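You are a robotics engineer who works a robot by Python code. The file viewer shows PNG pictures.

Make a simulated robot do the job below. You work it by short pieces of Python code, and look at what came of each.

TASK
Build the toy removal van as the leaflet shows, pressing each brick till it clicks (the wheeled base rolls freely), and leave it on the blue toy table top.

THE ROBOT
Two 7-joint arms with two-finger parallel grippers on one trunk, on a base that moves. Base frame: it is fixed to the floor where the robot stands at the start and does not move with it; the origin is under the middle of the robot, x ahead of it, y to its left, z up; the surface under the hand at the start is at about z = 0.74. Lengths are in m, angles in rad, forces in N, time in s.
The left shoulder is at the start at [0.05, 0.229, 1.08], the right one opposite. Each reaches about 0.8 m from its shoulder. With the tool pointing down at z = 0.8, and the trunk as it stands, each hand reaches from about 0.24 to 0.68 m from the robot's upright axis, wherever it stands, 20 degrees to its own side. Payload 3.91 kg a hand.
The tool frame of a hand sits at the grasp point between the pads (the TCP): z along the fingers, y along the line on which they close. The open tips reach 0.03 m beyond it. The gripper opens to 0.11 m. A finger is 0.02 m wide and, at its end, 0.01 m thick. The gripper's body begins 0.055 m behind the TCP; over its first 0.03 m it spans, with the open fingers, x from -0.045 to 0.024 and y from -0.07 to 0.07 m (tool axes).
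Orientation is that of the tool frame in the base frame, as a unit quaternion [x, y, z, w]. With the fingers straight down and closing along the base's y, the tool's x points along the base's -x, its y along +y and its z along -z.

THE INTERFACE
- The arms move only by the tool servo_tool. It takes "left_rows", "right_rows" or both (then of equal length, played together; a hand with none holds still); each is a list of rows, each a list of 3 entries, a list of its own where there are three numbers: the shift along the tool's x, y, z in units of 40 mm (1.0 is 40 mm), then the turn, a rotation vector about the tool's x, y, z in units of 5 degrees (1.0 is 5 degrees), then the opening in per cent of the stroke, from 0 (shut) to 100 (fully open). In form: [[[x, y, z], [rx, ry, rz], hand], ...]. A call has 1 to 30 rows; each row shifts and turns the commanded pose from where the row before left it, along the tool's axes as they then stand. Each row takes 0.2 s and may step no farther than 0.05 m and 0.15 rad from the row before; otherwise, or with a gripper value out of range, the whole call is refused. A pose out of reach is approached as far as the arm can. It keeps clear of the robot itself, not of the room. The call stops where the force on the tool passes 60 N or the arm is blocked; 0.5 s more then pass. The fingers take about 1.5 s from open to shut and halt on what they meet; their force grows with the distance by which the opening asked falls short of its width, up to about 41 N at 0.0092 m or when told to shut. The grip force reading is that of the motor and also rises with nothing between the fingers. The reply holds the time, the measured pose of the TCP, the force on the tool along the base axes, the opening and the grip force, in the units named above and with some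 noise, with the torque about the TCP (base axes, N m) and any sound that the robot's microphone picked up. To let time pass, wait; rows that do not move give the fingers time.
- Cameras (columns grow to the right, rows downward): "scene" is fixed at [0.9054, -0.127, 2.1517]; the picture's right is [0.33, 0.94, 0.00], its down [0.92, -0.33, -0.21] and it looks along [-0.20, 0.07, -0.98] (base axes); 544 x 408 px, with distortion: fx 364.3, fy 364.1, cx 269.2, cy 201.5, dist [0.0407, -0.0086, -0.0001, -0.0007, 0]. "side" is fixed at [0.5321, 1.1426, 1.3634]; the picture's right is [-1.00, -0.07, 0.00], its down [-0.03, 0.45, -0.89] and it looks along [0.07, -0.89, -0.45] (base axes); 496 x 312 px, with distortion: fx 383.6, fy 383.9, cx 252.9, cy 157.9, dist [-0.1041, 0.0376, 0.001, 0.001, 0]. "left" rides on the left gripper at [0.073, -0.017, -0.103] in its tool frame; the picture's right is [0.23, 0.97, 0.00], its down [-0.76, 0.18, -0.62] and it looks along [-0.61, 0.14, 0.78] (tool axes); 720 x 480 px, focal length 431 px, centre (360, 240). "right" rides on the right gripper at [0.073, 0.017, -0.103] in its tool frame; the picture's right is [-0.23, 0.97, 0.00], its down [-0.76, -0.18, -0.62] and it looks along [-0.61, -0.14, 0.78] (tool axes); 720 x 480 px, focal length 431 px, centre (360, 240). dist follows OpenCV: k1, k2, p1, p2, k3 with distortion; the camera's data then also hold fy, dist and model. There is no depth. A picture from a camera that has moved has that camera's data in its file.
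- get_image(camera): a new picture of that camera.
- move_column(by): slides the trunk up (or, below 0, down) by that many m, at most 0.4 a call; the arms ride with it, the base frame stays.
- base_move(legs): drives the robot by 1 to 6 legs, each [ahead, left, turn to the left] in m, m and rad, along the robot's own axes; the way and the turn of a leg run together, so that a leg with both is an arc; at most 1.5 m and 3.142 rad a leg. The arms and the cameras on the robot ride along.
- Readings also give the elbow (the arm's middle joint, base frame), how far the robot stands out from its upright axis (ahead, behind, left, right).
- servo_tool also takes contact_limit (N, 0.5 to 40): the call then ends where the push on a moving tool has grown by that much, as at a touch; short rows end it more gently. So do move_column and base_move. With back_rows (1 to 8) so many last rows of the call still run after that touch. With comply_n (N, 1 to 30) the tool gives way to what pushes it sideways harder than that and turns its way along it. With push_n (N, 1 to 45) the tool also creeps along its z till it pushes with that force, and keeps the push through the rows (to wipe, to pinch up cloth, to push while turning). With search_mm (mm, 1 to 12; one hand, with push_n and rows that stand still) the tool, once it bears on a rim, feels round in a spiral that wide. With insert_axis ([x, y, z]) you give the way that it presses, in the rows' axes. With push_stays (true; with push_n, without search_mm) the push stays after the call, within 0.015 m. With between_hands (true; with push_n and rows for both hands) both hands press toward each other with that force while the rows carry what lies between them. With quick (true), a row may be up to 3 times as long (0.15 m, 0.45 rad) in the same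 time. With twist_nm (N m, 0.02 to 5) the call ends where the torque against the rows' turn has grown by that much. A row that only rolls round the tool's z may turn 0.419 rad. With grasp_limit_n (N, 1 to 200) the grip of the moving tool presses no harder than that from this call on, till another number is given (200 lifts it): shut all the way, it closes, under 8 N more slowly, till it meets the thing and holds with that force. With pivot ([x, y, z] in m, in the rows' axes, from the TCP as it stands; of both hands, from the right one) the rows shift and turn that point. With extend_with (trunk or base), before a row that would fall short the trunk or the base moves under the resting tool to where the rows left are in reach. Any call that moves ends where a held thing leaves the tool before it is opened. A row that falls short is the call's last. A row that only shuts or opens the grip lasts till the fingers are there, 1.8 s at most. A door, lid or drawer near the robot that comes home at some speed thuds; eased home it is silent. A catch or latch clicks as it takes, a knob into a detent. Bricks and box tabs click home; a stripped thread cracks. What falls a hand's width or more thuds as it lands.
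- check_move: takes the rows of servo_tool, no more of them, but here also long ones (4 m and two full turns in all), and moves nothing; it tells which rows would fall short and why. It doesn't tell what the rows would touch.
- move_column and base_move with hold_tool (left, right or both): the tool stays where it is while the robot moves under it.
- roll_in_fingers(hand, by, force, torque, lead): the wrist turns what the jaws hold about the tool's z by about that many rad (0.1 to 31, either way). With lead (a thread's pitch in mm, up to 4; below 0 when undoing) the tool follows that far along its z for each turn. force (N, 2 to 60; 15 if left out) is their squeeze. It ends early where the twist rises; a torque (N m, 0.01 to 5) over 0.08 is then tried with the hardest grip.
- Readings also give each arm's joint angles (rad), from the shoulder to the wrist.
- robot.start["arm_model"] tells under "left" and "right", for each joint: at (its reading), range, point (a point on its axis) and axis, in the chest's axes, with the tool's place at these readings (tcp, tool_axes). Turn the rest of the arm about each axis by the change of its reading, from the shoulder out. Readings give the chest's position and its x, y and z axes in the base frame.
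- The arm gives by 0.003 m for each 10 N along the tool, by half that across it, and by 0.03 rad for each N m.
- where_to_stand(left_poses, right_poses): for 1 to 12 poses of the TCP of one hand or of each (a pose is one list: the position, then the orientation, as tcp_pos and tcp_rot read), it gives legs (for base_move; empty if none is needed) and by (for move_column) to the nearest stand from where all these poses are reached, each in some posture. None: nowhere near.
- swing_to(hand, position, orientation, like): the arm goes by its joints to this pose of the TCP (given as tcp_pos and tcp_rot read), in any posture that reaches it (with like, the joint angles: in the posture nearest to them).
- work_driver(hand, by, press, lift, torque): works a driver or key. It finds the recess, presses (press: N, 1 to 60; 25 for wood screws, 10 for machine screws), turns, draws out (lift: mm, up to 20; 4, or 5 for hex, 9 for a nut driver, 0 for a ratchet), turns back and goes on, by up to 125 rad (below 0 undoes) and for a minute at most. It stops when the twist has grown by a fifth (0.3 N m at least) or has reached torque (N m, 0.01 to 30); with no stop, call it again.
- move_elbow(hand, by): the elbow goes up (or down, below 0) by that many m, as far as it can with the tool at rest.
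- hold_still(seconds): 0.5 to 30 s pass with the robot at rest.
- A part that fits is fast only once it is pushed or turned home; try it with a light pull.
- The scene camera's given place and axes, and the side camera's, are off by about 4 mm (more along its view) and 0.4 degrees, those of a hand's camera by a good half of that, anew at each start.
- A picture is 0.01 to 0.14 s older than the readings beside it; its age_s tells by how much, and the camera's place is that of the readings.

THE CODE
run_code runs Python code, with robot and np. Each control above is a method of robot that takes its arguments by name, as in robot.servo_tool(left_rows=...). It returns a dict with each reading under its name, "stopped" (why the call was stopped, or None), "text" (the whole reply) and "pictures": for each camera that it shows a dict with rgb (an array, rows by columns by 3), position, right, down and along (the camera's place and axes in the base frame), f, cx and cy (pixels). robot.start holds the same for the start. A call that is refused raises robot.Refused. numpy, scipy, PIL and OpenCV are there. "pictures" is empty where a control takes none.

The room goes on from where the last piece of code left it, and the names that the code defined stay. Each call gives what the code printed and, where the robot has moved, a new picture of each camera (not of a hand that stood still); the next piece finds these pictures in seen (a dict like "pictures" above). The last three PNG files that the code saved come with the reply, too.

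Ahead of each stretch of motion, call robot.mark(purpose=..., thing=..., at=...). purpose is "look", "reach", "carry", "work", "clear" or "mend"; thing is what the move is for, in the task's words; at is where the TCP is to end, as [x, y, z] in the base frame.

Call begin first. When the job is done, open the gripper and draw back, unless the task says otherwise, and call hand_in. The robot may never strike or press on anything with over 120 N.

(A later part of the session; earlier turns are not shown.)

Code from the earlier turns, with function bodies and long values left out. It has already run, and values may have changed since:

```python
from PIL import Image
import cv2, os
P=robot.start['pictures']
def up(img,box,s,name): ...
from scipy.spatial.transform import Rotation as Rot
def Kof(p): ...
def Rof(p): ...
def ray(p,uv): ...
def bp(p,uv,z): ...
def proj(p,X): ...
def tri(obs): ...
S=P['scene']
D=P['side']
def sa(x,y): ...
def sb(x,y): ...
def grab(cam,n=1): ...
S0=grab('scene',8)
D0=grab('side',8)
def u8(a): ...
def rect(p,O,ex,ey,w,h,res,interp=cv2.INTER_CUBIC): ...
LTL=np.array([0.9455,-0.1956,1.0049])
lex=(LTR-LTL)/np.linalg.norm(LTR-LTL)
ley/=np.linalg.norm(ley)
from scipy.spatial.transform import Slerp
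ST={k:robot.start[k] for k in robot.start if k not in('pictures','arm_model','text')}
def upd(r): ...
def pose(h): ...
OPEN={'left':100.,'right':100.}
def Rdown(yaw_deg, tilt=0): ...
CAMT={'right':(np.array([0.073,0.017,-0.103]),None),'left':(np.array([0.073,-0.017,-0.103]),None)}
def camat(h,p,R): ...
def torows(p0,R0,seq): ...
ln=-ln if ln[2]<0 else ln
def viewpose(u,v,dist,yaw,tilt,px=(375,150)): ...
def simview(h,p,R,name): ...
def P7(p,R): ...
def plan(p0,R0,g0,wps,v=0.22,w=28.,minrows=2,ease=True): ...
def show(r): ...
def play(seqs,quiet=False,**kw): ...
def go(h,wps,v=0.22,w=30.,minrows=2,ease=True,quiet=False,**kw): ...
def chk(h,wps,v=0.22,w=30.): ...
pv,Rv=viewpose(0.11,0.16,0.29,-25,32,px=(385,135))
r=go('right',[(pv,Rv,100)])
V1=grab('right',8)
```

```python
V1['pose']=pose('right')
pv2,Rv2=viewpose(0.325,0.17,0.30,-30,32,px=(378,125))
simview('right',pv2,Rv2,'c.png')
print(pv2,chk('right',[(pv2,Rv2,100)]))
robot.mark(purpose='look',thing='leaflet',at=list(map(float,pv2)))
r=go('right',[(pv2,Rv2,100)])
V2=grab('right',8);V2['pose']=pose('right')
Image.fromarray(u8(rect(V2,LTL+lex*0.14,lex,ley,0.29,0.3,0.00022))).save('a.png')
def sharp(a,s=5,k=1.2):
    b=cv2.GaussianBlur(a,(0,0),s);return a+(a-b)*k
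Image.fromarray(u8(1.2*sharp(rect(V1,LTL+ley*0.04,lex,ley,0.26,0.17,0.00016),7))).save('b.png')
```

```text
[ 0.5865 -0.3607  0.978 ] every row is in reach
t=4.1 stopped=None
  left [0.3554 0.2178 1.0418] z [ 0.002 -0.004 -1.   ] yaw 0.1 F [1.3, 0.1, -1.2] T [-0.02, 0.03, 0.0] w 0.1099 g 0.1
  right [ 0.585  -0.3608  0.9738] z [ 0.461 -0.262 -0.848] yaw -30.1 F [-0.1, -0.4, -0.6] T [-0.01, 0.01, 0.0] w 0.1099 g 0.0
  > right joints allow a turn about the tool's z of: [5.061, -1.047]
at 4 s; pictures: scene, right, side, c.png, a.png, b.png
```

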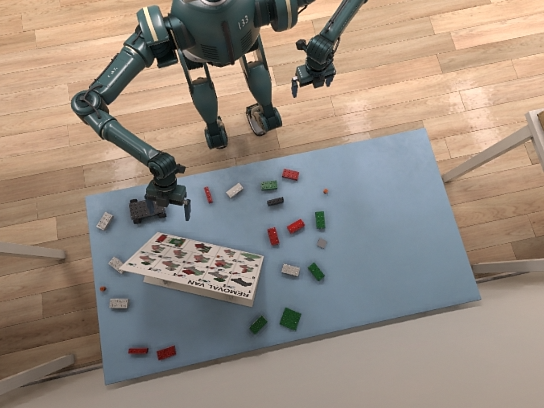

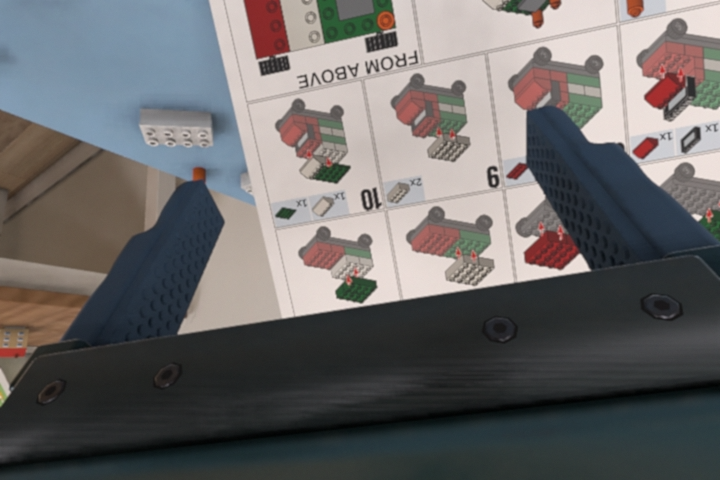

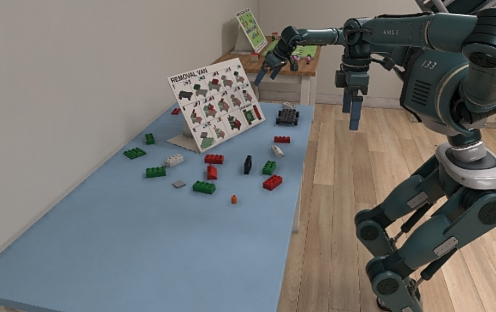

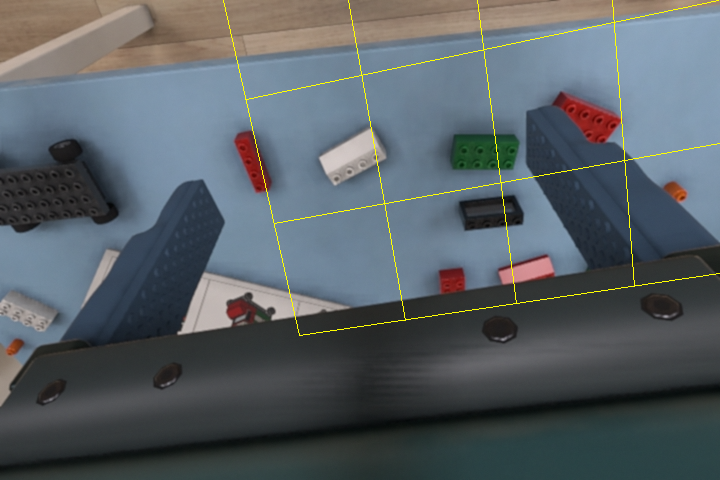

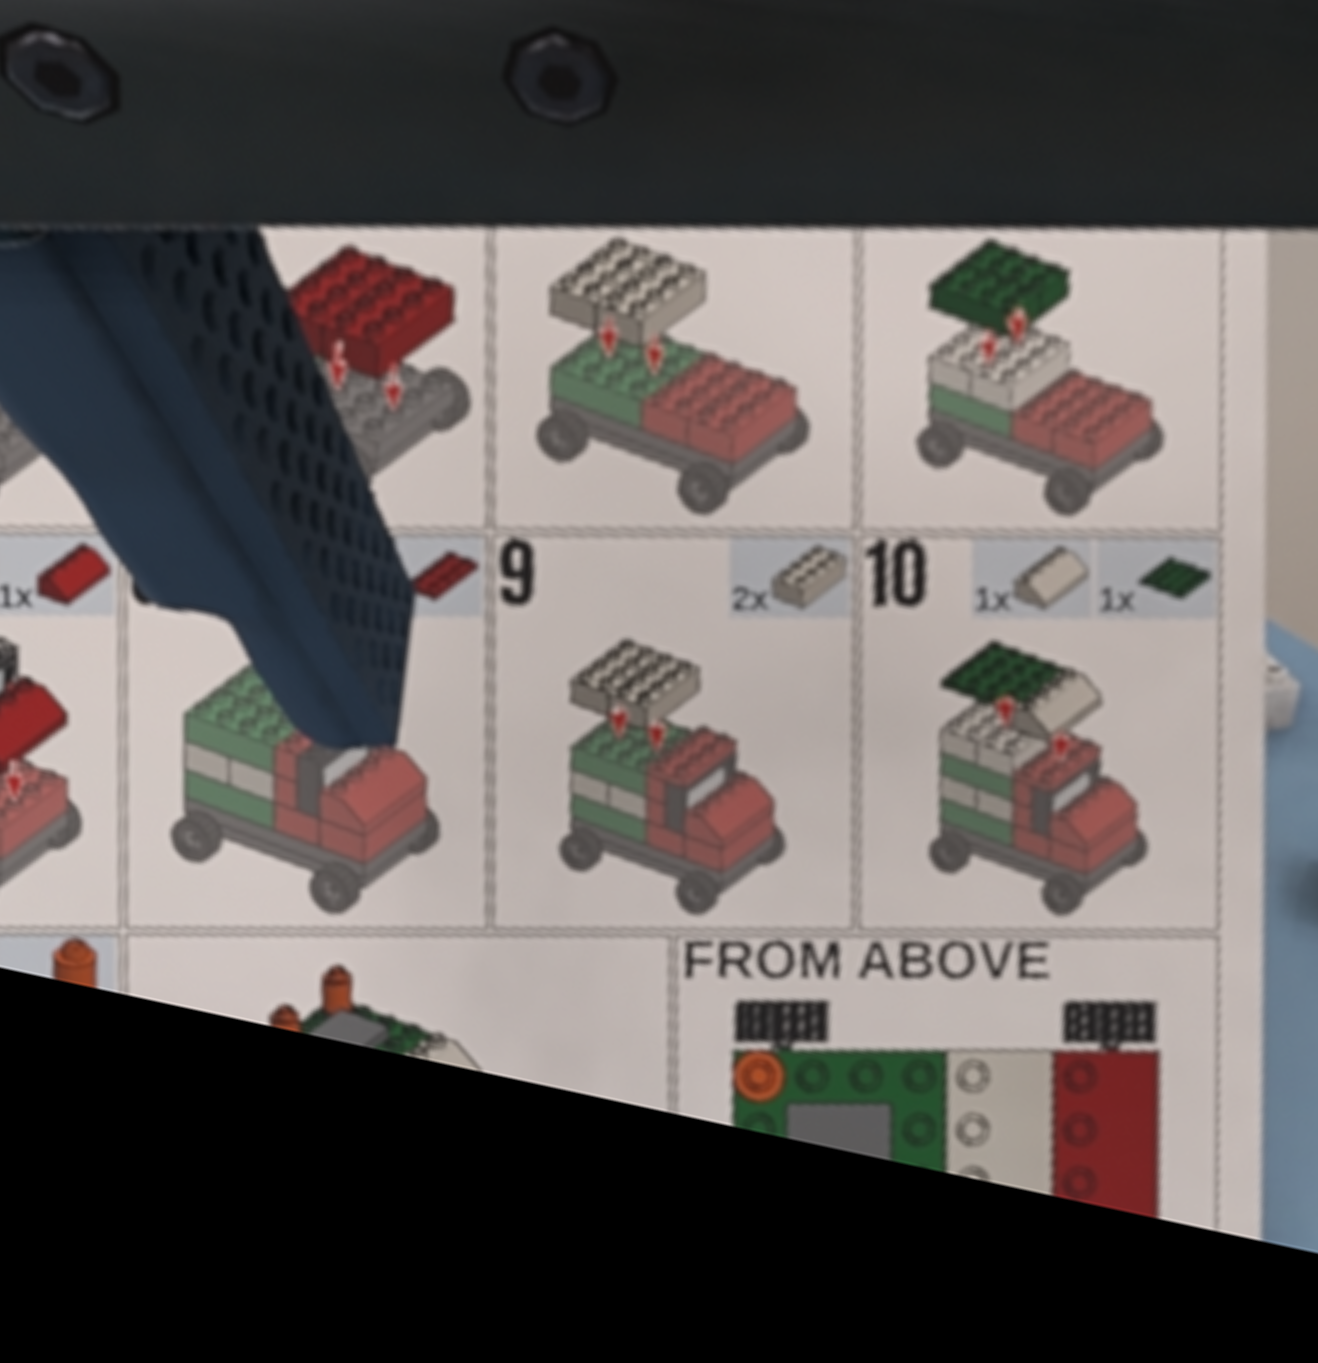

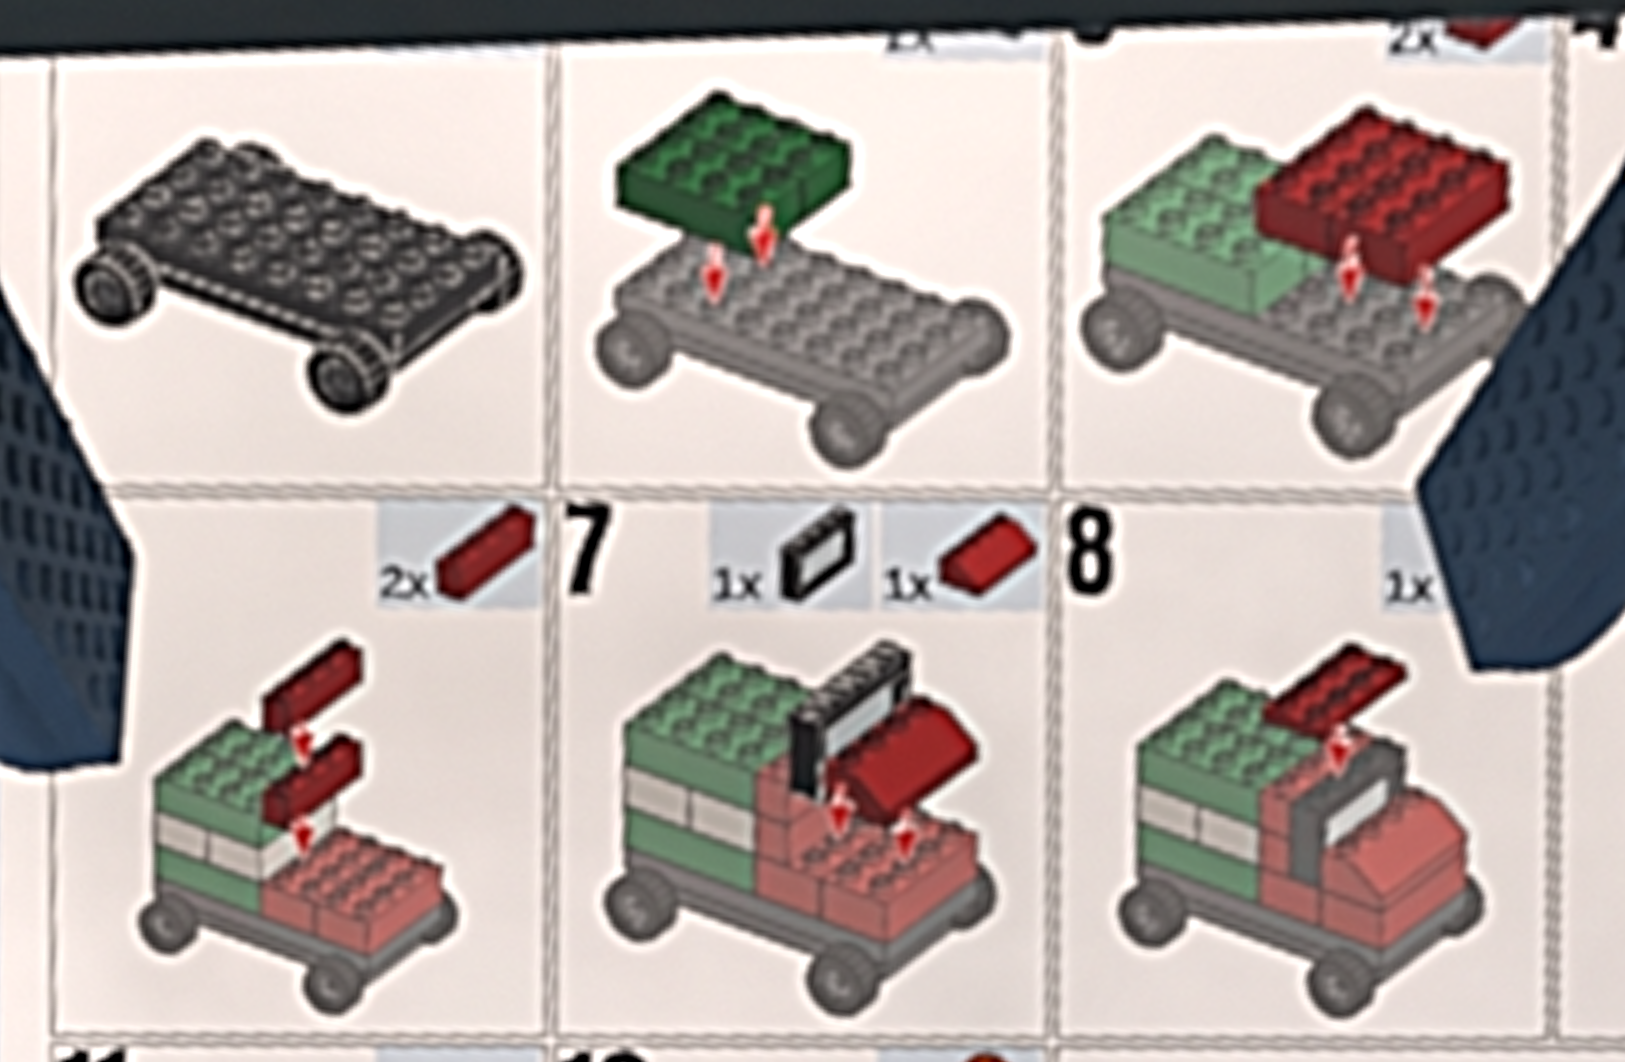

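```python
S1=grab('scene',10)
top=rect(S0,np.array([0.40,-0.78,0.758]),np.array([0,1.,0]),np.array([1.,0,0]),1.05,0.75,0.0007)
im=u8(top*1.2).copy()
for y in np.arange(-0.7,0.27,0.1):
    c=int((y+0.78)/0.0007);cv2.line(im,(c,0),(c,12),(255,255,0),1);cv2.putText(im,'%.1f'%y,(c-15,28),0,0.5,(255,255,0),1)
for x in np.arange(0.5,1.15,0.1):
    c=int((x-0.4)/0.0007);cv2.line(im,(0,c),(12,c),(255,255,0),1);cv2.putText(im,'%.1f'%x,(14,c+5),0,0.5,(255,255,0),1)
Image.fromarray(im).save('a.png')
Image.fromarray(u8(1.15*sharp(rect(V2,LTL+lex*0.245+ley*0.045,lex,ley,0.18,0.22,0.00016),7))).save('b.png')
```

```text
at 4 s; pictures: a.png, b.png
```

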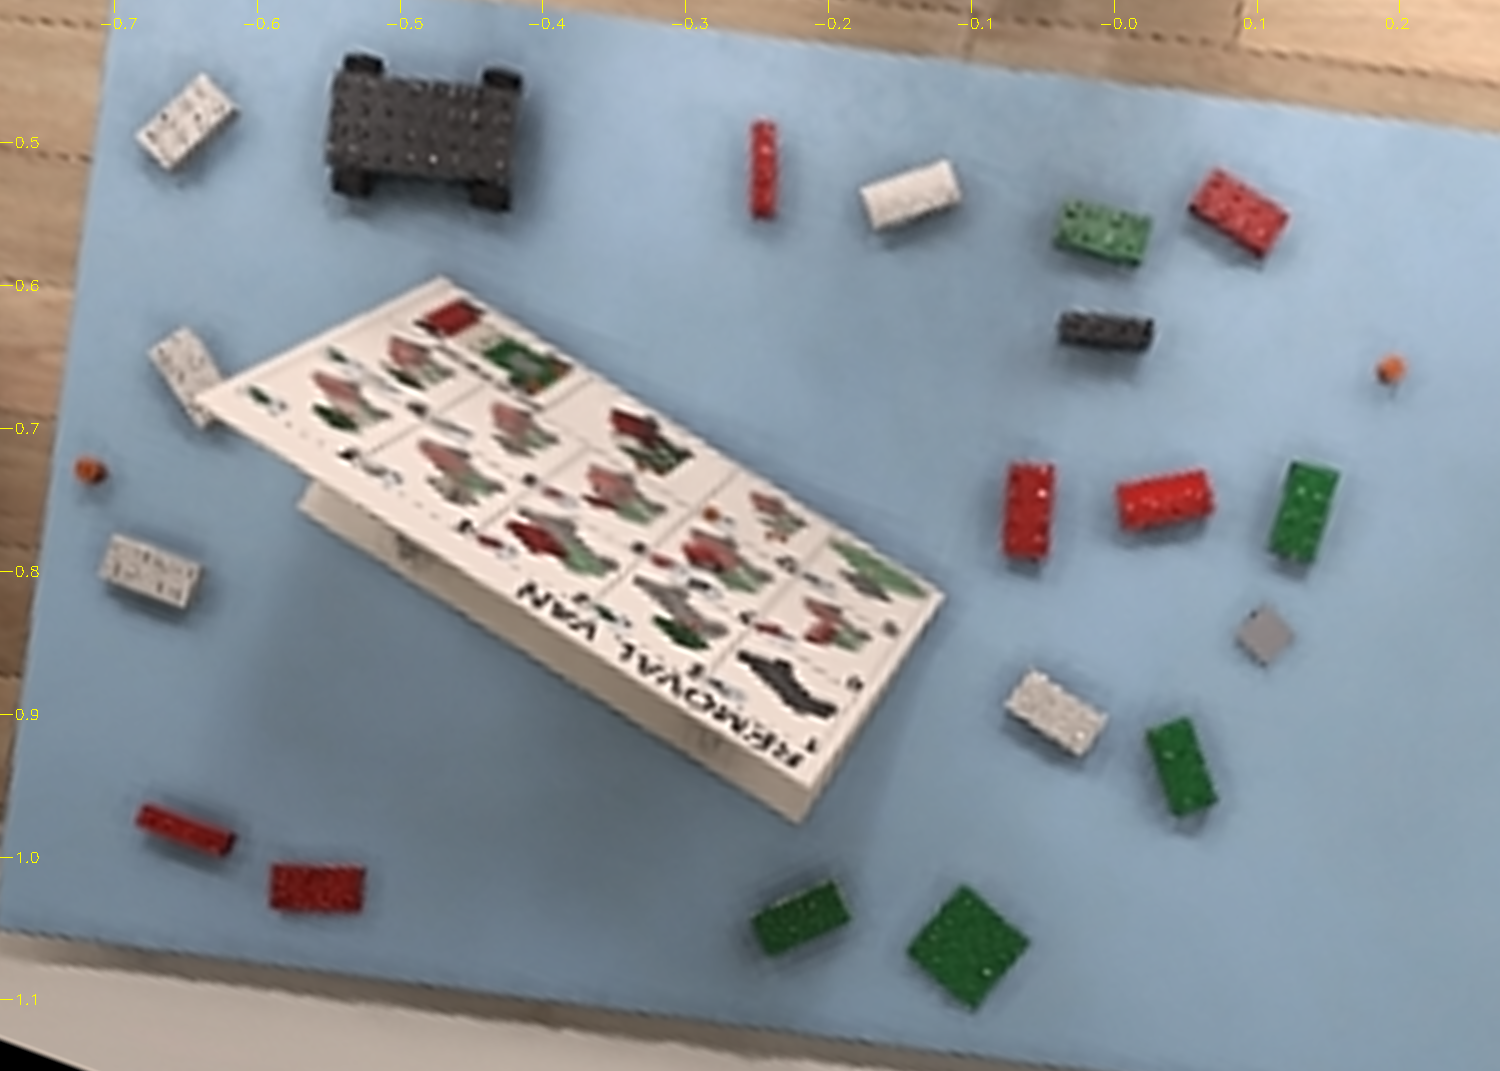

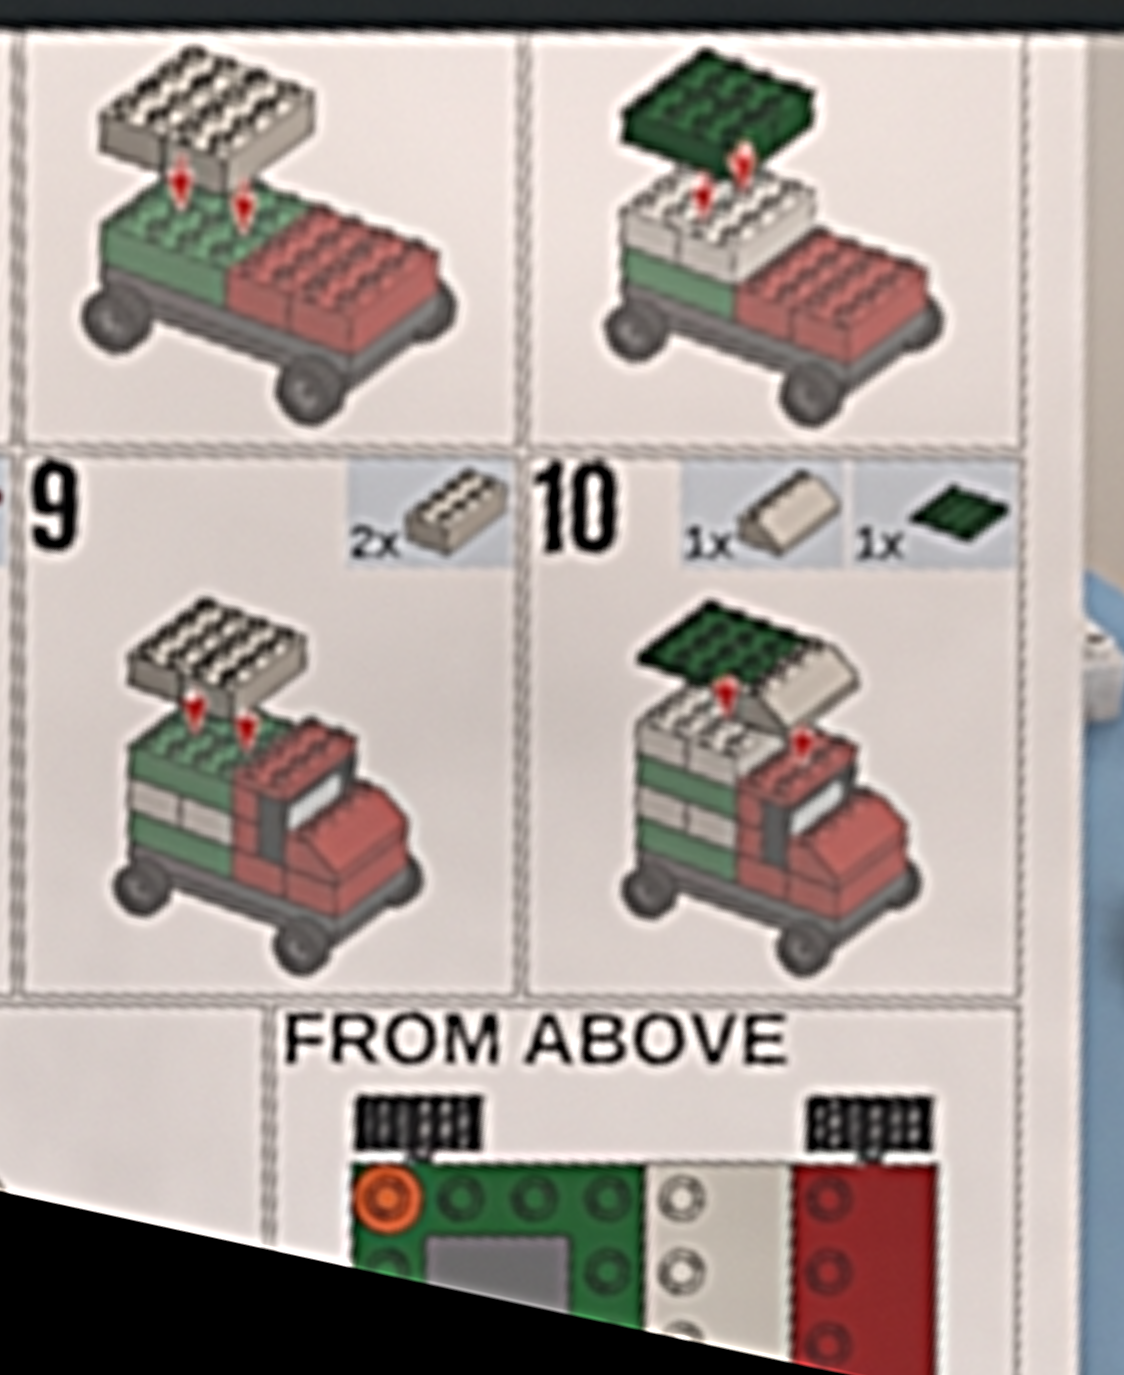

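```python
D1=grab('side',8)
up(u8(S1['rgb']*1.2),(170,60,310,170),8,'a.png')
up(u8(D1['rgb']*1.2),(270,90,496,312),5,'b.png')
up(u8(S1['rgb']*1.2),(0,170,140,408),4.5,'c.png')
TO=np.array([0.3612,-0.6986]);TU=np.array([0.1324,0.9912]);TV=np.array([0.9912,-0.1324])
def uv(p): p=np.array(p,float)[...,:2]-TO; return np.stack([p@TU,p@TV],-1)
def xy(u,v): return TO+u*TU+v*TV
print(uv(bp(S,[(65,254),(74,358),(444,180),(472,270)],0.0)))
print('wall',uv(bp(S,[(40,381),(100,365),(500,278)],0.0)))
def tp(c,r): return np.array([0.4+r*0.0007,-0.78+c*0.0007])
PARTS={'w1':(187,121,42),'w2':(190,375,-58.6),'w3':(152,571,-18),'r14b':(186,830,-18.6),'rplate':(317,888,-1),'r14a':(764,170,-90),'wslope':(911,194,18),'g1':(1104,232,-9),'r1':(1239,212,-33),'window':(1106,331,-3),'r2':(1028,512,86.4),'rslope':(1165,500,10),'g2':(1304,512,76.4),'tile':(1264,634,-43),'w4':(1056,712,-33),'g3':(1182,766,-69),'g4':(800,917,25),'gplate':(968,946,-42),'or1':(91,470,0),'or2':(1390,369,0),'base':(425,131,-5.5)}
PARTS={k:np.r_[tp(v[0],v[1]),v[2]] for k,v in PARTS.items()}
for k,v in PARTS.items(): print(k,v,uv(v))
for n,yaw,tl in [('g4',-65,35),('g4',-50,35),('g4',25,35),('gplate',-42,30),('gplate',-42,20),('r14b',-18,30),('rplate',-1,30),('rplate',-1,35)]:
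    for h in('right','left'):
        r=robot.where_to_stand(**{h+'_poses':[P7(np.r_[PARTS[n][:2],0.77],Rdown(yaw,tl))]})
        print(n,yaw,tl,h,r['text'].replace('\n',' '), uv(r['legs'][0][:2]) if r['legs'] else '')
```

```text
[[-0.4867  0.0768]
 [-0.4865  0.6503]
 [ 1.798   0.1043]
 [ 1.7895  0.6499]]
wall [[-0.6705  0.7258]
 [-0.3538  0.7162]
 [ 1.9284  0.7238]]
w1 [ 0.4847 -0.6491 42.    ] [0.0654 0.1159]
w2 [  0.6625  -0.647  -58.6   ] [0.091  0.2918]
w3 [  0.7997  -0.6736 -18.    ] [0.0828 0.4313]
r14b [  0.981   -0.6498 -18.6   ] [0.1304 0.6079]
rplate [ 1.0216 -0.5581 -1.    ] [0.2267 0.636 ]
r14a [  0.519   -0.2452 -90.    ] [0.4703 0.0964]
wslope [ 0.5358 -0.1423 18.    ] [0.5745 0.0994]
g1 [ 0.5624 -0.0072 -9.    ] [0.712  0.1079]
r1 [  0.5484   0.0873 -33.    ] [0.8038 0.0815]
window [ 0.6317 -0.0058 -3.    ] [0.7225 0.1764]
r2 [ 0.7584 -0.0604 86.4   ] [0.6852 0.3092]
rslope [ 0.75    0.0355 10.    ] [0.7791 0.2882]
g2 [ 0.7584  0.1328 76.4   ] [0.8767 0.2836]
tile [  0.8438   0.1048 -43.    ] [0.8602 0.372 ]
w4 [  0.8984  -0.0408 -33.    ] [0.7231 0.4454]
g3 [  0.9362   0.0474 -69.    ] [0.8156 0.4712]
g4 [ 1.0419 -0.22   25.    ] [0.5645 0.6113]
gplate [  1.0622  -0.1024 -42.    ] [0.6838 0.6159]
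or1 [ 0.729  -0.7163  0.    ] [0.0312 0.3669]
or2 [0.6583 0.193  0.    ] [0.9231 0.1764]
base [ 0.4917 -0.4825 -5.5   ] [0.2315 0.1007]
g4 -65 35 right legs: [[0.225, -0.075, 0.0], [0.0, 0.0, 1.047]] by: -0.1 [ 0.6001 -0.2176]
g4 -65 35 left legs: [[0.225, -0.075, 0.0], [0.0, 0.0, -1.047]] by: -0.1 [ 0.6001 -0.2176]
g4 -50 35 right legs: [[0.225, -0.075, 0.0], [0.0, 0.0, 1.047]] by: -0.1 [ 0.6001 -0.2176]
g4 -50 35 left legs: [[0.225, -0.075, 0.0], [0.0, 0.0, -1.571]] by: -0.1 [ 0.6001 -0.2176]
g4 25 35 right legs: [[0.225, -0.15, 0.0], [0.0, 0.0, 1.047]] by: -0.2 [ 0.5257 -0.2076]
g4 25 35 left legs: [[0.225, -0.15, 0.0], [0.0, 0.0, -1.571]] by: -0.1 [ 0.5257 -0.2076]
gplate -42 30 right legs: [[0.225, 0.0, 0.0], [0.0, 0.0, 1.047]] by: -0.1 [ 0.6744 -0.2275]
gplate -42 30 left legs: [[0.225, -0.075, 0.0], [0.0, 0.0, -1.047]] by: -0.1 [ 0.6001 -0.2176]
gplate -42 20 right legs: [[0.225, 0.0, 0.0], [0.0, 0.0, 1.047]] by: -0.1 [ 0.6744 -0.2275]
gplate -42 20 left legs: [[0.225, -0.075, 0.0], [0.0, 0.0, -1.047]] by: -0.1 [ 0.6001 -0.2176]
r14b -18 30 right legs: [[0.225, -0.225, 0.0], [0.0, 0.0, 0.524]] by: -0.2 [ 0.4514 -0.1977]
r14b -18 30 left legs: [[0.675, -0.975, 0.0]] by: 0.0 [-0.2324  0.3476]
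rplate -1 30 right legs: [[0.225, -0.225, 0.0], [0.0, 0.0, 0.524]] by: -0.2 [ 0.4514 -0.1977]
rplate -1 30 left legs: [[0.675, -0.975, 0.0]] by: 0.0 [-0.2324  0.3476]
rplate -1 35 right legs: [[0.225, -0.225, 0.0], [0.0, 0.0, 0.524]] by: -0.2 [ 0.4514 -0.1977]
rplate -1 35 left legs: [[0.675, -0.975, 0.0]] by: 0.0 [-0.2324  0.3476]
at 4 s; pictures: scene, side, a.png, b.png, c.png
```

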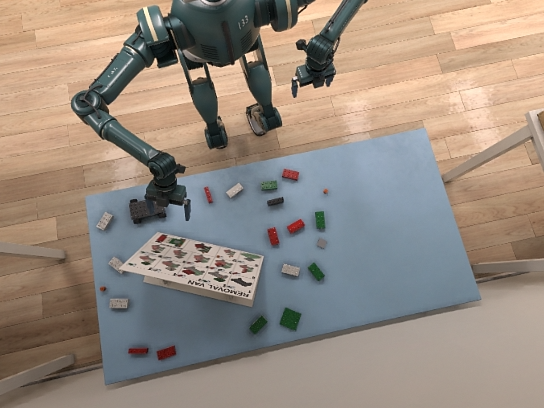

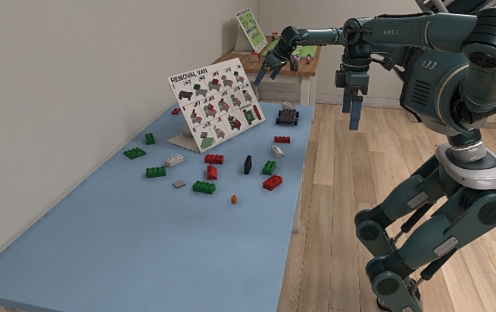

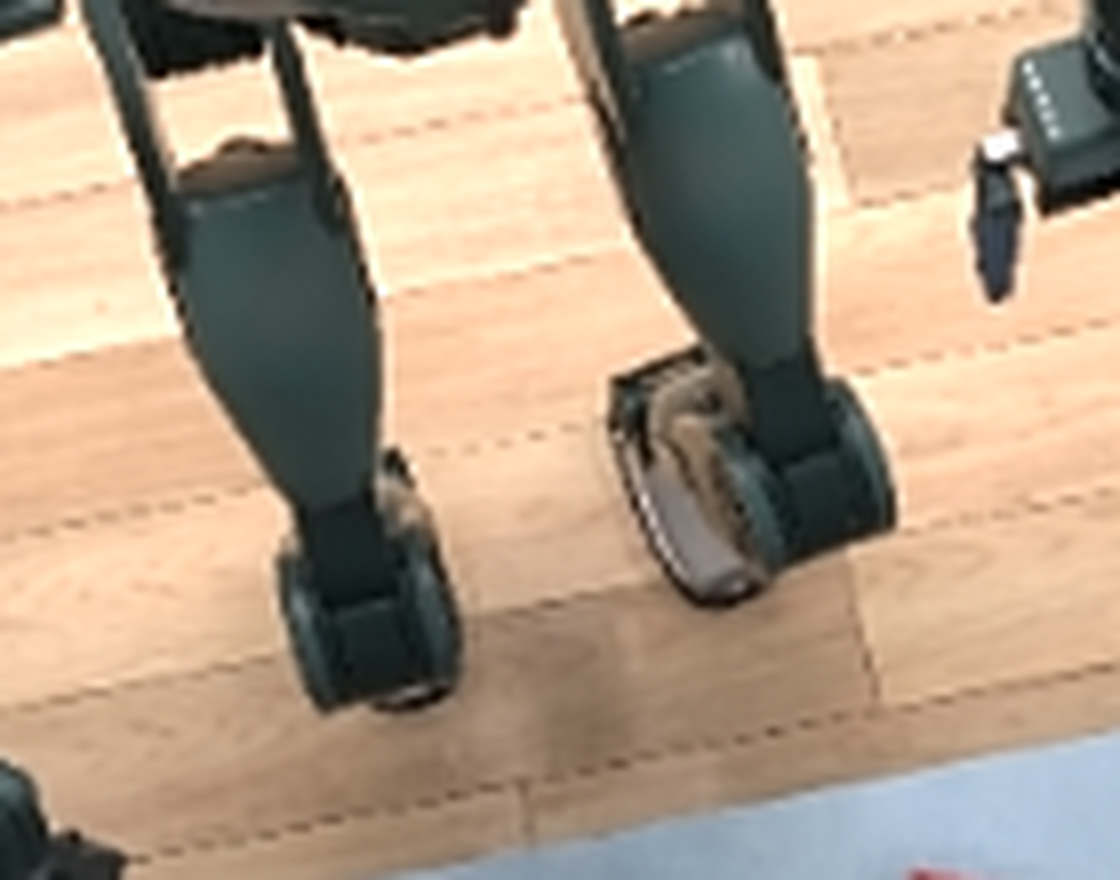

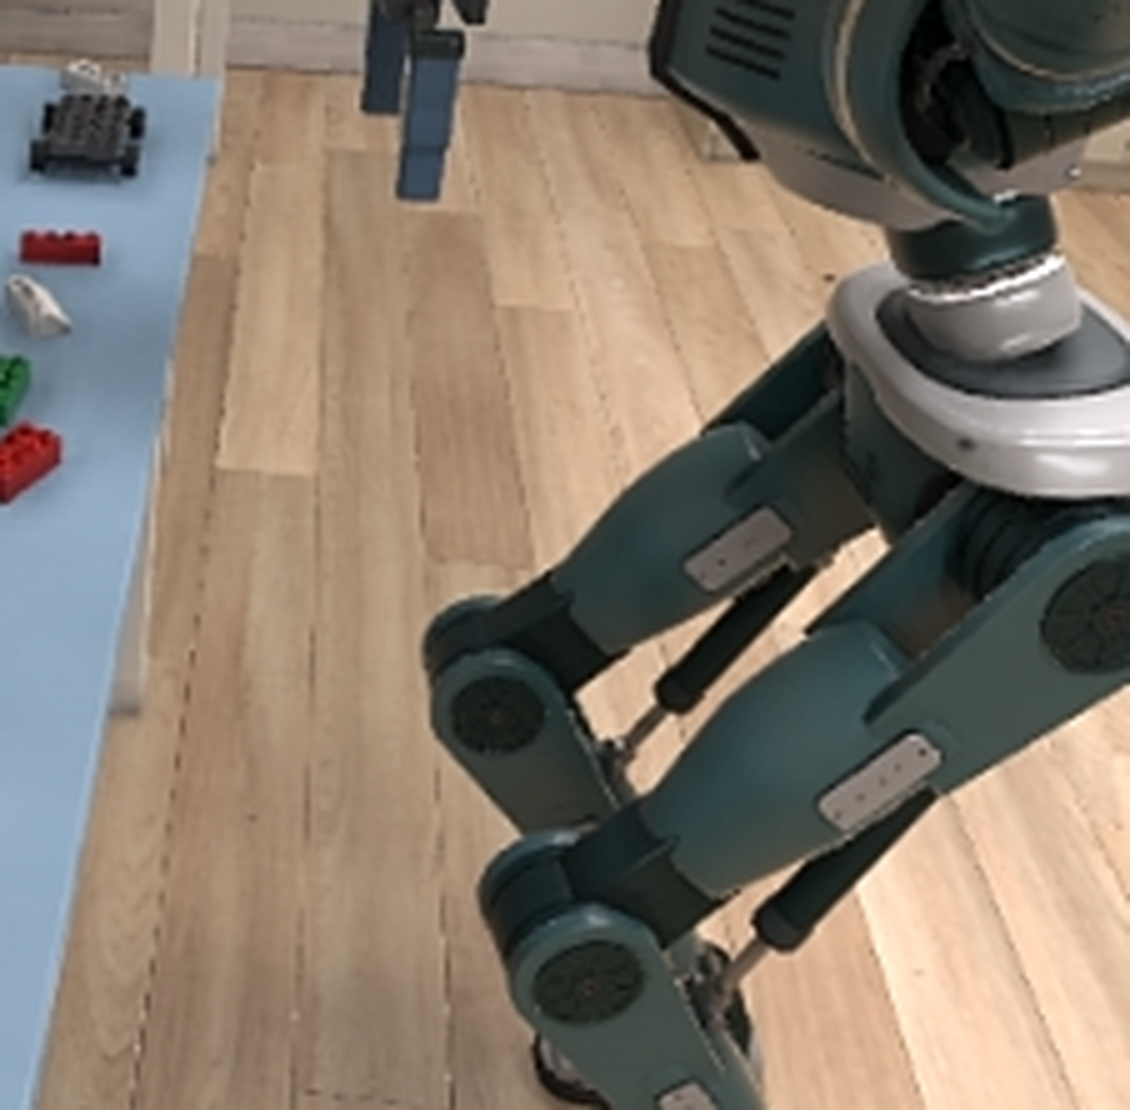

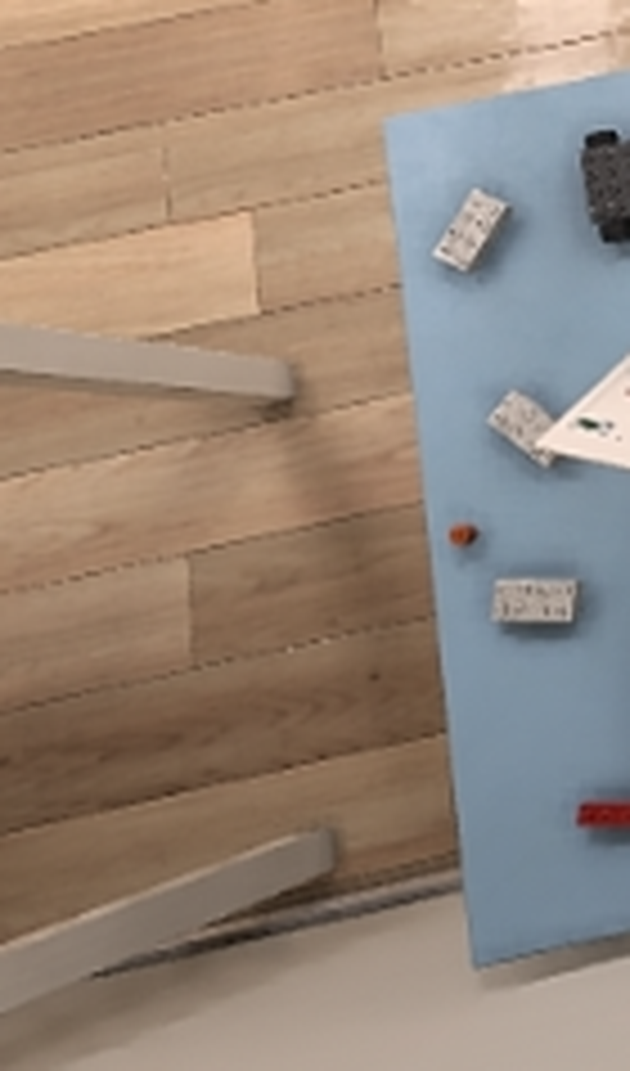

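```python
for n,a,b in [('lknee',(274.5,125.75),(369.5,270.5)),('rknee',(215.5,145),(357,222)),('lthigh',(254.5,67),(441.5,216.5)),('rthigh',(200.1,84.5),(417.5,175.5))]:
    print(n,tri([(S,a),(D,b)]))
def bpy(p,uvp,y):
    d=ray(p,uvp)[0];return p['position']+d*(y-p['position'][1])/d[1]
def sd(x,y): return (270+x/5-.5,90+y/5-.5)
for n,a,y in [('hip',(1110,615),0.19),('hiptop',(1110,515),0.19),('lknee',(590,982),0.18),('rkneein',(498,713),-0.08),('pelvisfront',(850,350),0.0),('pelvis side',(1090,480),0.16),('chestfront',(652,65),0),('chestlow',(755,158),0),('waist',(990,310),0.05),('thighplate',(880,780),0.19)]:
    print(n,bpy(D,sd(*a),y))
print('table leg',uv(bp(D,sd(122,712),0.0)))
AM=robot.start['arm_model']
def rodr(a,t):
    K=np.array([[0,-a[2],a[1]],[a[2],0,-a[0]],[-a[1],a[0],0]]);return np.eye(3)+np.sin(t)*K+(1-np.cos(t))*K@K
AMn={h:{k:np.array(v,float) for k,v in AM[h].items()} for h in AM}
for h in AMn: AMn[h]['axis']/=np.linalg.norm(AMn[h]['axis'],axis=1,keepdims=True)
def fk(h,q):
    m=AMn[h];R=np.eye(3);t=np.zeros(3);pts=[];axs=[]
    for i in range(7):
        pts.append(R@m['point'][i]+t);axs.append(R@m['axis'][i])
        Ri=rodr(m['axis'][i],q[i]-m['at'][i]);t=t+R@(m['point'][i]-Ri@m['point'][i]);R=R@Ri
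    return R@m['tcp']+t,R@m['tool_axes'].T,np.array(pts),np.array(axs)
for h in('left','right'):
    p,R,pts,_=fk(h,ST[h+'_joint angles']);print(p+ST['chest position'],ST[h+'_tcp_pos'],Rot.from_matrix(R).as_quat(),pts[3]+ST['chest position'])
```

```text
lknee (array([0.2098, 0.1477, 0.4504]), [array([0. , 0.1]), array([ 0.2, -0. ])])
rknee (array([ 0.1992, -0.1609,  0.4274]), [array([0.1, 0.1]), array([ 0.2, -0.1])])
lthigh (array([0.0044, 0.1227, 0.6642]), [array([0.1, 0.6]), array([ 0.8, -0.3])])
rthigh (array([ 0.0063, -0.1334,  0.6691]), [array([0.1, 0.2]), array([ 0.2, -0.1])])
hip [-0.1042  0.19    0.7288]
hiptop [-0.0845  0.19    0.7974]
lknee [0.1506 0.18   0.4142]
rkneein [ 0.1673 -0.08    0.4391]
pelvisfront [0.0008 0.     0.804 ]
pelvis side [-0.0852  0.16    0.8029]
chestfront [0.1636 0.     0.9942]
chestlow [0.0891 0.     0.9357]
waist [-0.0578  0.05    0.8595]
thighplate [0.0038 0.19   0.6012]
table leg [0.0712 0.0576]
[0.3547 0.2174 1.0419] [0.3554, 0.2178, 1.0418] [-0.0009  1.     -0.0007  0.0004] [0.1673 0.4512 1.2603]
[ 0.5857 -0.3611  0.9737] [0.585, -0.3608, 0.9738] [ 0.2503  0.928  -0.0693  0.267 ] [ 0.2435 -0.4696  1.1123]
at 4 s; pictures: none, as the robot has not moved
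```

```python
for u0 in (0.45,0.7,0.25):
  for v in (0.36,0.40,0.44,0.48,0.52):
    r=robot.where_to_stand(left_poses=[P7(np.r_[xy(u0+0.23,v),0.80],Rdown(0))],right_poses=[P7(np.r_[xy(u0-0.23,v),0.80],Rdown(0))])
    print(u0,v,r['text'].replace('\n',' '), uv(r['legs'][0][:2]) if r['legs'] else '')
```

```text
0.45 0.36 legs: [[0.3, -0.075, 0.0]] by: -0.1 [ 0.61   -0.1432]
0.45 0.4 legs: [[0.3, -0.075, 0.0]] by: -0.1 [ 0.61   -0.1432]
0.45 0.44 legs: None by: None 
0.45 0.48 legs: None by: None 
0.45 0.52 legs: None by: None 
0.7 0.36 legs: [[0.3, -0.075, 0.0]] by: -0.1 [ 0.61   -0.1432]
0.7 0.4 legs: [[0.3, -0.075, 0.0]] by: -0.1 [ 0.61   -0.1432]
0.7 0.44 legs: [[0.3, -0.075, 0.0]] by: -0.1 [ 0.61   -0.1432]
0.7 0.48 legs: None by: None 
0.7 0.52 legs: None by: None 
0.25 0.36 legs: [[0.225, -0.375, 0.0]] by: -0.1 [ 0.3027 -0.1778]
0.25 0.4 legs: [[0.225, -0.375, 0.0]] by: -0.1 [ 0.3027 -0.1778]
0.25 0.44 legs: [[0.675, -0.975, 0.0], [0.0, 0.0, 0.524]] by: -0.2 [-0.2324  0.3476]
0.25 0.48 legs: [[0.675, -0.975, 0.0], [0.0, 0.0, 0.262]] by: -0.1 [-0.2324  0.3476]
0.25 0.52 legs: [[0.675, -0.975, 0.0], [0.0, 0.0, 0.262]] by: -0.1 [-0.2324  0.3476]
at 4 s; pictures: scene, side
```

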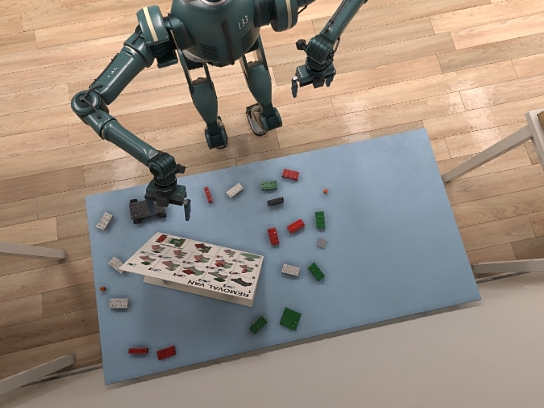

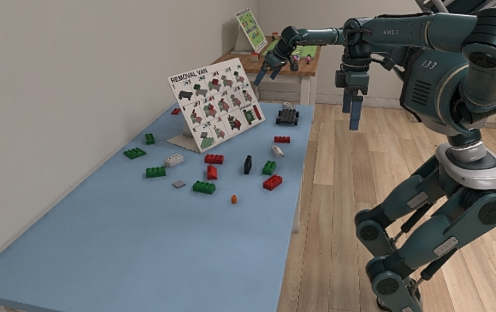

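```python
TH=-7.61
def stand(u,v,hd,z=1.08): return (np.r_[xy(u,v),z],Rot.from_euler('z',hd+TH,degrees=True))
def curstand():
    A=np.array(ST['chest axes'],float)
    return (np.array(ST['chest position'],float),Rot.from_matrix(A.T))
def swivel(h,pts):
    s,e,w=pts[1],pts[3],pts[5];a=(w-s)/np.linalg.norm(w-s)
    upv=np.array([0,0,1.])-a*a[2];upv/=np.linalg.norm(upv);out=np.cross(upv,a)*(1 if h=='left' else -1)
    d=e-s;return np.degrees(np.arctan2(d@out,d@upv))
def ik(h,st,p,R,sw,q0,it=60):
    pc=st[1].inv().apply(np.array(p)-st[0]);Rc=(st[1].inv()*R).as_matrix();q=np.array(q0,float);rg=AMn[h]['range']
    for i in range(it):
        t,M,pts,ax=fk(h,q);s0=swivel(h,pts)
        e=np.r_[pc-t,0.3*Rot.from_matrix(Rc@M.T).as_rotvec(),0.02*np.radians(sw-s0)]
        J=np.zeros((7,7));J[:3]=np.cross(ax,t-pts).T;J[3:6]=0.3*ax.T
        for k in range(4):
            qq=q.copy();qq[k]+=1e-4;J[6,k]=0.02*np.radians(swivel(h,fk(h,qq)[2])-s0)/1e-4
        dq=np.linalg.solve(J.T@J+1e-5*np.eye(7),J.T@e);dq*=min(1,0.4/np.abs(dq).max())
        q=np.clip(q+dq,rg[:,0],rg[:,1])
        if np.abs(dq).max()<1e-4:break
    t,M,pts,ax=fk(h,q)
    return q,np.linalg.norm(pc-t)+0.1*Rot.from_matrix(Rc@M.T).magnitude(),swivel(h,pts)
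def dleaf(X):
    X=np.atleast_2d(X)-LTL;a=np.clip(X@lex,0,0.421);b=np.clip(X@ley,0,0.30)
    return np.linalg.norm(X-a[:,None]*lex-b[:,None]*ley,axis=1)
def armclear(h,st,q):
    t,M,pts,_=fk(h,q);W=lambda x:st[1].apply(x)+st[0]
    s=np.linspace(0,1,12)[:,None]
    ua=dleaf(W(pts[1]+s*(pts[3]-pts[1]))).min()-0.06
    fa=dleaf(W(pts[3]+s*(pts[5]-pts[3]))).min()-0.05
    wr=dleaf(W(pts[5]+s*(t-M[:,2]*0.07-pts[5]))).min()-0.045
    sg=1 if h=='right' else -1
    B=np.array([[x,y,z] for x in(-0.045,0.024) for y in(-0.07,0,0.07) for z in(-0.055,-0.11)]+[[0,y,0.03] for y in(-0.06,0.06)]+[[0.095,sg*0.017+y,-0.1] for y in(-0.025,0.025)])
    gb=dleaf(W(t+B@M.T)).min()
    return np.array([ua,fa,wr,gb])
def test(name,h,st,p,R,sws=(20,45,70,90)):
    for sw in sws:
        q,e,s=ik(h,st,p,R,sw,ST[h+'_joint angles'],100)
        print('%-10s %-5s sw %3d/%4.0f err %.4f'%(name,h,sw,s,e),q.round(2),'clear',armclear(h,st,q).round(3))
print(swivel('left',fk('left',ST['left_joint angles'])[2]),swivel('right',fk('right',ST['right_joint angles'])[2]),swivel('right',fk('right',robot.start['right_joint angles'])[2]),swivel('right',fk('right',[1.705, 0.298, -1.637, 0.876, -1.937, 1.344, -2.091])[2]))
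def gp(n,yaw,tilt,ztip=0.748):
    R=Rdown(yaw,tilt);return np.r_[PARTS[n][:2],ztip]-R.apply([0,0,0.025]),R
SL=stand(0.58,-0.16,-32);SR=stand(0.24,-0.16,30);S_0=stand(0.52,-0.22,0)
test('g4','left',SL,*gp('g4',-65,35));test('g4','left',SL,*gp('g4',-65,25),sws=(45,))
test('gplate','left',SL,*gp('gplate',-42,15),sws=(45,70))
test('r14b','right',SR,*gp('r14b',-18.6,15));test('rplate','right',SR,*gp('rplate',-1,30))
vc=xy(0.55,0.235)
for tl in(0,30): test('van','right',SR,np.r_[vc,0.85],Rdown(58.4,tl))
for yw in(58.4,-121.6): test('van','left',SR,np.r_[vc,0.85],Rdown(yw,0),sws=(45,70))
test('van','left',SL,np.r_[vc,0.85],Rdown(-121.6,30),sws=(45,70))
```

```text
63.47500553759874 88.61283308780493 104.36997672177168 85.51880926072378
g4         left  sw  20/  26 err 0.1813 [-1.15  2.57  0.25  0.96  2.86 -0.45 -1.19] clear [0.263 0.052 0.051 0.042]
g4         left  sw  45/  51 err 0.2041 [-1.15  2.36  0.64  1.06  2.73 -0.44 -0.87] clear [0.294 0.065 0.039 0.022]
g4         left  sw  70/  81 err 0.3305 [-1.15  2.08  1.15  1.3   1.92 -0.54 -0.39] clear [0.35  0.135 0.065 0.043]
g4         left  sw  90/ 115 err 0.6474 [-1.15  1.72  1.84  1.77  1.49 -0.68 -0.12] clear [0.414 0.344 0.283 0.257]
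g4         left  sw  45/  51 err 0.2120 [-1.15  2.44  0.67  0.95  2.51 -0.64 -0.64] clear [0.281 0.072 0.043 0.015]
gplate     left  sw  45/  52 err 0.1757 [-1.15  2.32  0.64  0.92  2.29 -0.79 -0.22] clear [0.301 0.12  0.103 0.08 ]
gplate     left  sw  70/  82 err 0.2813 [-1.15  2.08  1.16  1.12  1.76 -0.94 -0.01] clear [0.35  0.174 0.114 0.085]
r14b       right sw  20/  41 err 0.2128 [ 1.9   0.55 -2.57  0.98 -0.62  0.72 -2.51] clear [0.14  0.082 0.127 0.092]
r14b       right sw  45/  45 err 0.0000 [ 1.67  0.67 -2.44  0.83 -1.12  0.87 -2.36] clear [0.124 0.088 0.177 0.202]
r14b       right sw  70/  70 err 0.0000 [ 1.48  0.77 -1.91  0.83 -1.55  1.04 -2.31] clear [0.134 0.096 0.177 0.202]
r14b       right sw  90/  90 err 0.0000 [ 1.29  0.79 -1.45  0.83 -1.86  1.19 -2.33] clear [0.137 0.099 0.177 0.202]
rplate     right sw  20/  38 err 0.1708 [ 1.81  0.42 -2.57  0.96 -0.86  0.43 -2.45] clear [0.097 0.035 0.078 0.102]
rplate     right sw  45/  45 err 0.0000 [ 1.63  0.55 -2.42  0.87 -1.38  0.6  -2.31] clear [0.086 0.038 0.134 0.195]
rplate     right sw  70/  70 err 0.0000 [ 1.45  0.65 -1.92  0.87 -1.78  0.79 -2.31] clear [0.096 0.049 0.134 0.195]
rplate     right sw  90/  90 err 0.0000 [ 1.27  0.67 -1.49  0.87 -2.05  0.93 -2.37] clear [0.102 0.054 0.134 0.195]
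van        right sw  20/  21 err 0.0086 [ 2.04 -0.36 -2.57  1.11 -0.43  0.97 -2.96] clear [0.212 0.181 0.127 0.07 ]
van        right sw  45/  45 err 0.0000 [ 1.88 -0.19 -2.25  1.11 -0.9   1.12 -2.74] clear [0.156 0.163 0.121 0.063]
van        right sw  70/  70 err 0.0000 [ 1.68 -0.08 -1.9   1.11 -1.31  1.32 -2.63] clear [0.095 0.105 0.121 0.063]
van        right sw  90/  90 err 0.0000 [ 1.51 -0.05 -1.61  1.11 -1.61  1.51 -2.61] clear [0.06  0.07  0.121 0.063]
van        right sw  20/  20 err 0.0000 [ 2.19 -0.23 -2.56  1.63 -1.39  0.25 -2.02] clear [0.226 0.163 0.116 0.066]
van        right sw  45/  45 err 0.0000 [ 1.98  0.   -2.27  1.63 -1.7   0.57 -2.  ] clear [0.154 0.146 0.116 0.066]
van        right sw  70/  70 err 0.0000 [ 1.71  0.16 -1.95  1.63 -1.92  0.89 -2.11] clear [0.067 0.075 0.116 0.066]
van        right sw  90/  90 err 0.0000 [ 1.47  0.22 -1.65  1.63 -2.08  1.12 -2.24] clear [0.009 0.019 0.116 0.066]
van        left  sw  45/  54 err 0.1537 [-1.14  2.57  0.79  1.58  2.09 -0.96  1.65] clear [0.522 0.276 0.207 0.145]
van        left  sw  70/  71 err 0.1771 [-1.15  2.57  1.22  1.6   1.74 -1.28  1.77] clear [0.522 0.296 0.223 0.159]
van        left  sw  45/  54 err 0.1537 [-1.14  2.57  0.79  1.58  2.09 -0.96 -1.49] clear [0.522 0.276 0.207 0.145]
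van        left  sw  70/  71 err 0.1772 [-1.15  2.57  1.22  1.6   1.74 -1.28 -1.37] clear [0.522 0.296 0.223 0.159]
van        left  sw  45/  45 err 0.0000 [-0.74  2.34  0.27  2.25  2.31 -0.34 -0.95] clear [0.374 0.164 0.116 0.065]
van        left  sw  70/  70 err 0.0000 [-1.08  2.    0.75  2.25  1.8  -0.7  -0.58] clear [0.372 0.164 0.116 0.065]
at 4 s; pictures: none, as the robot has not moved
```

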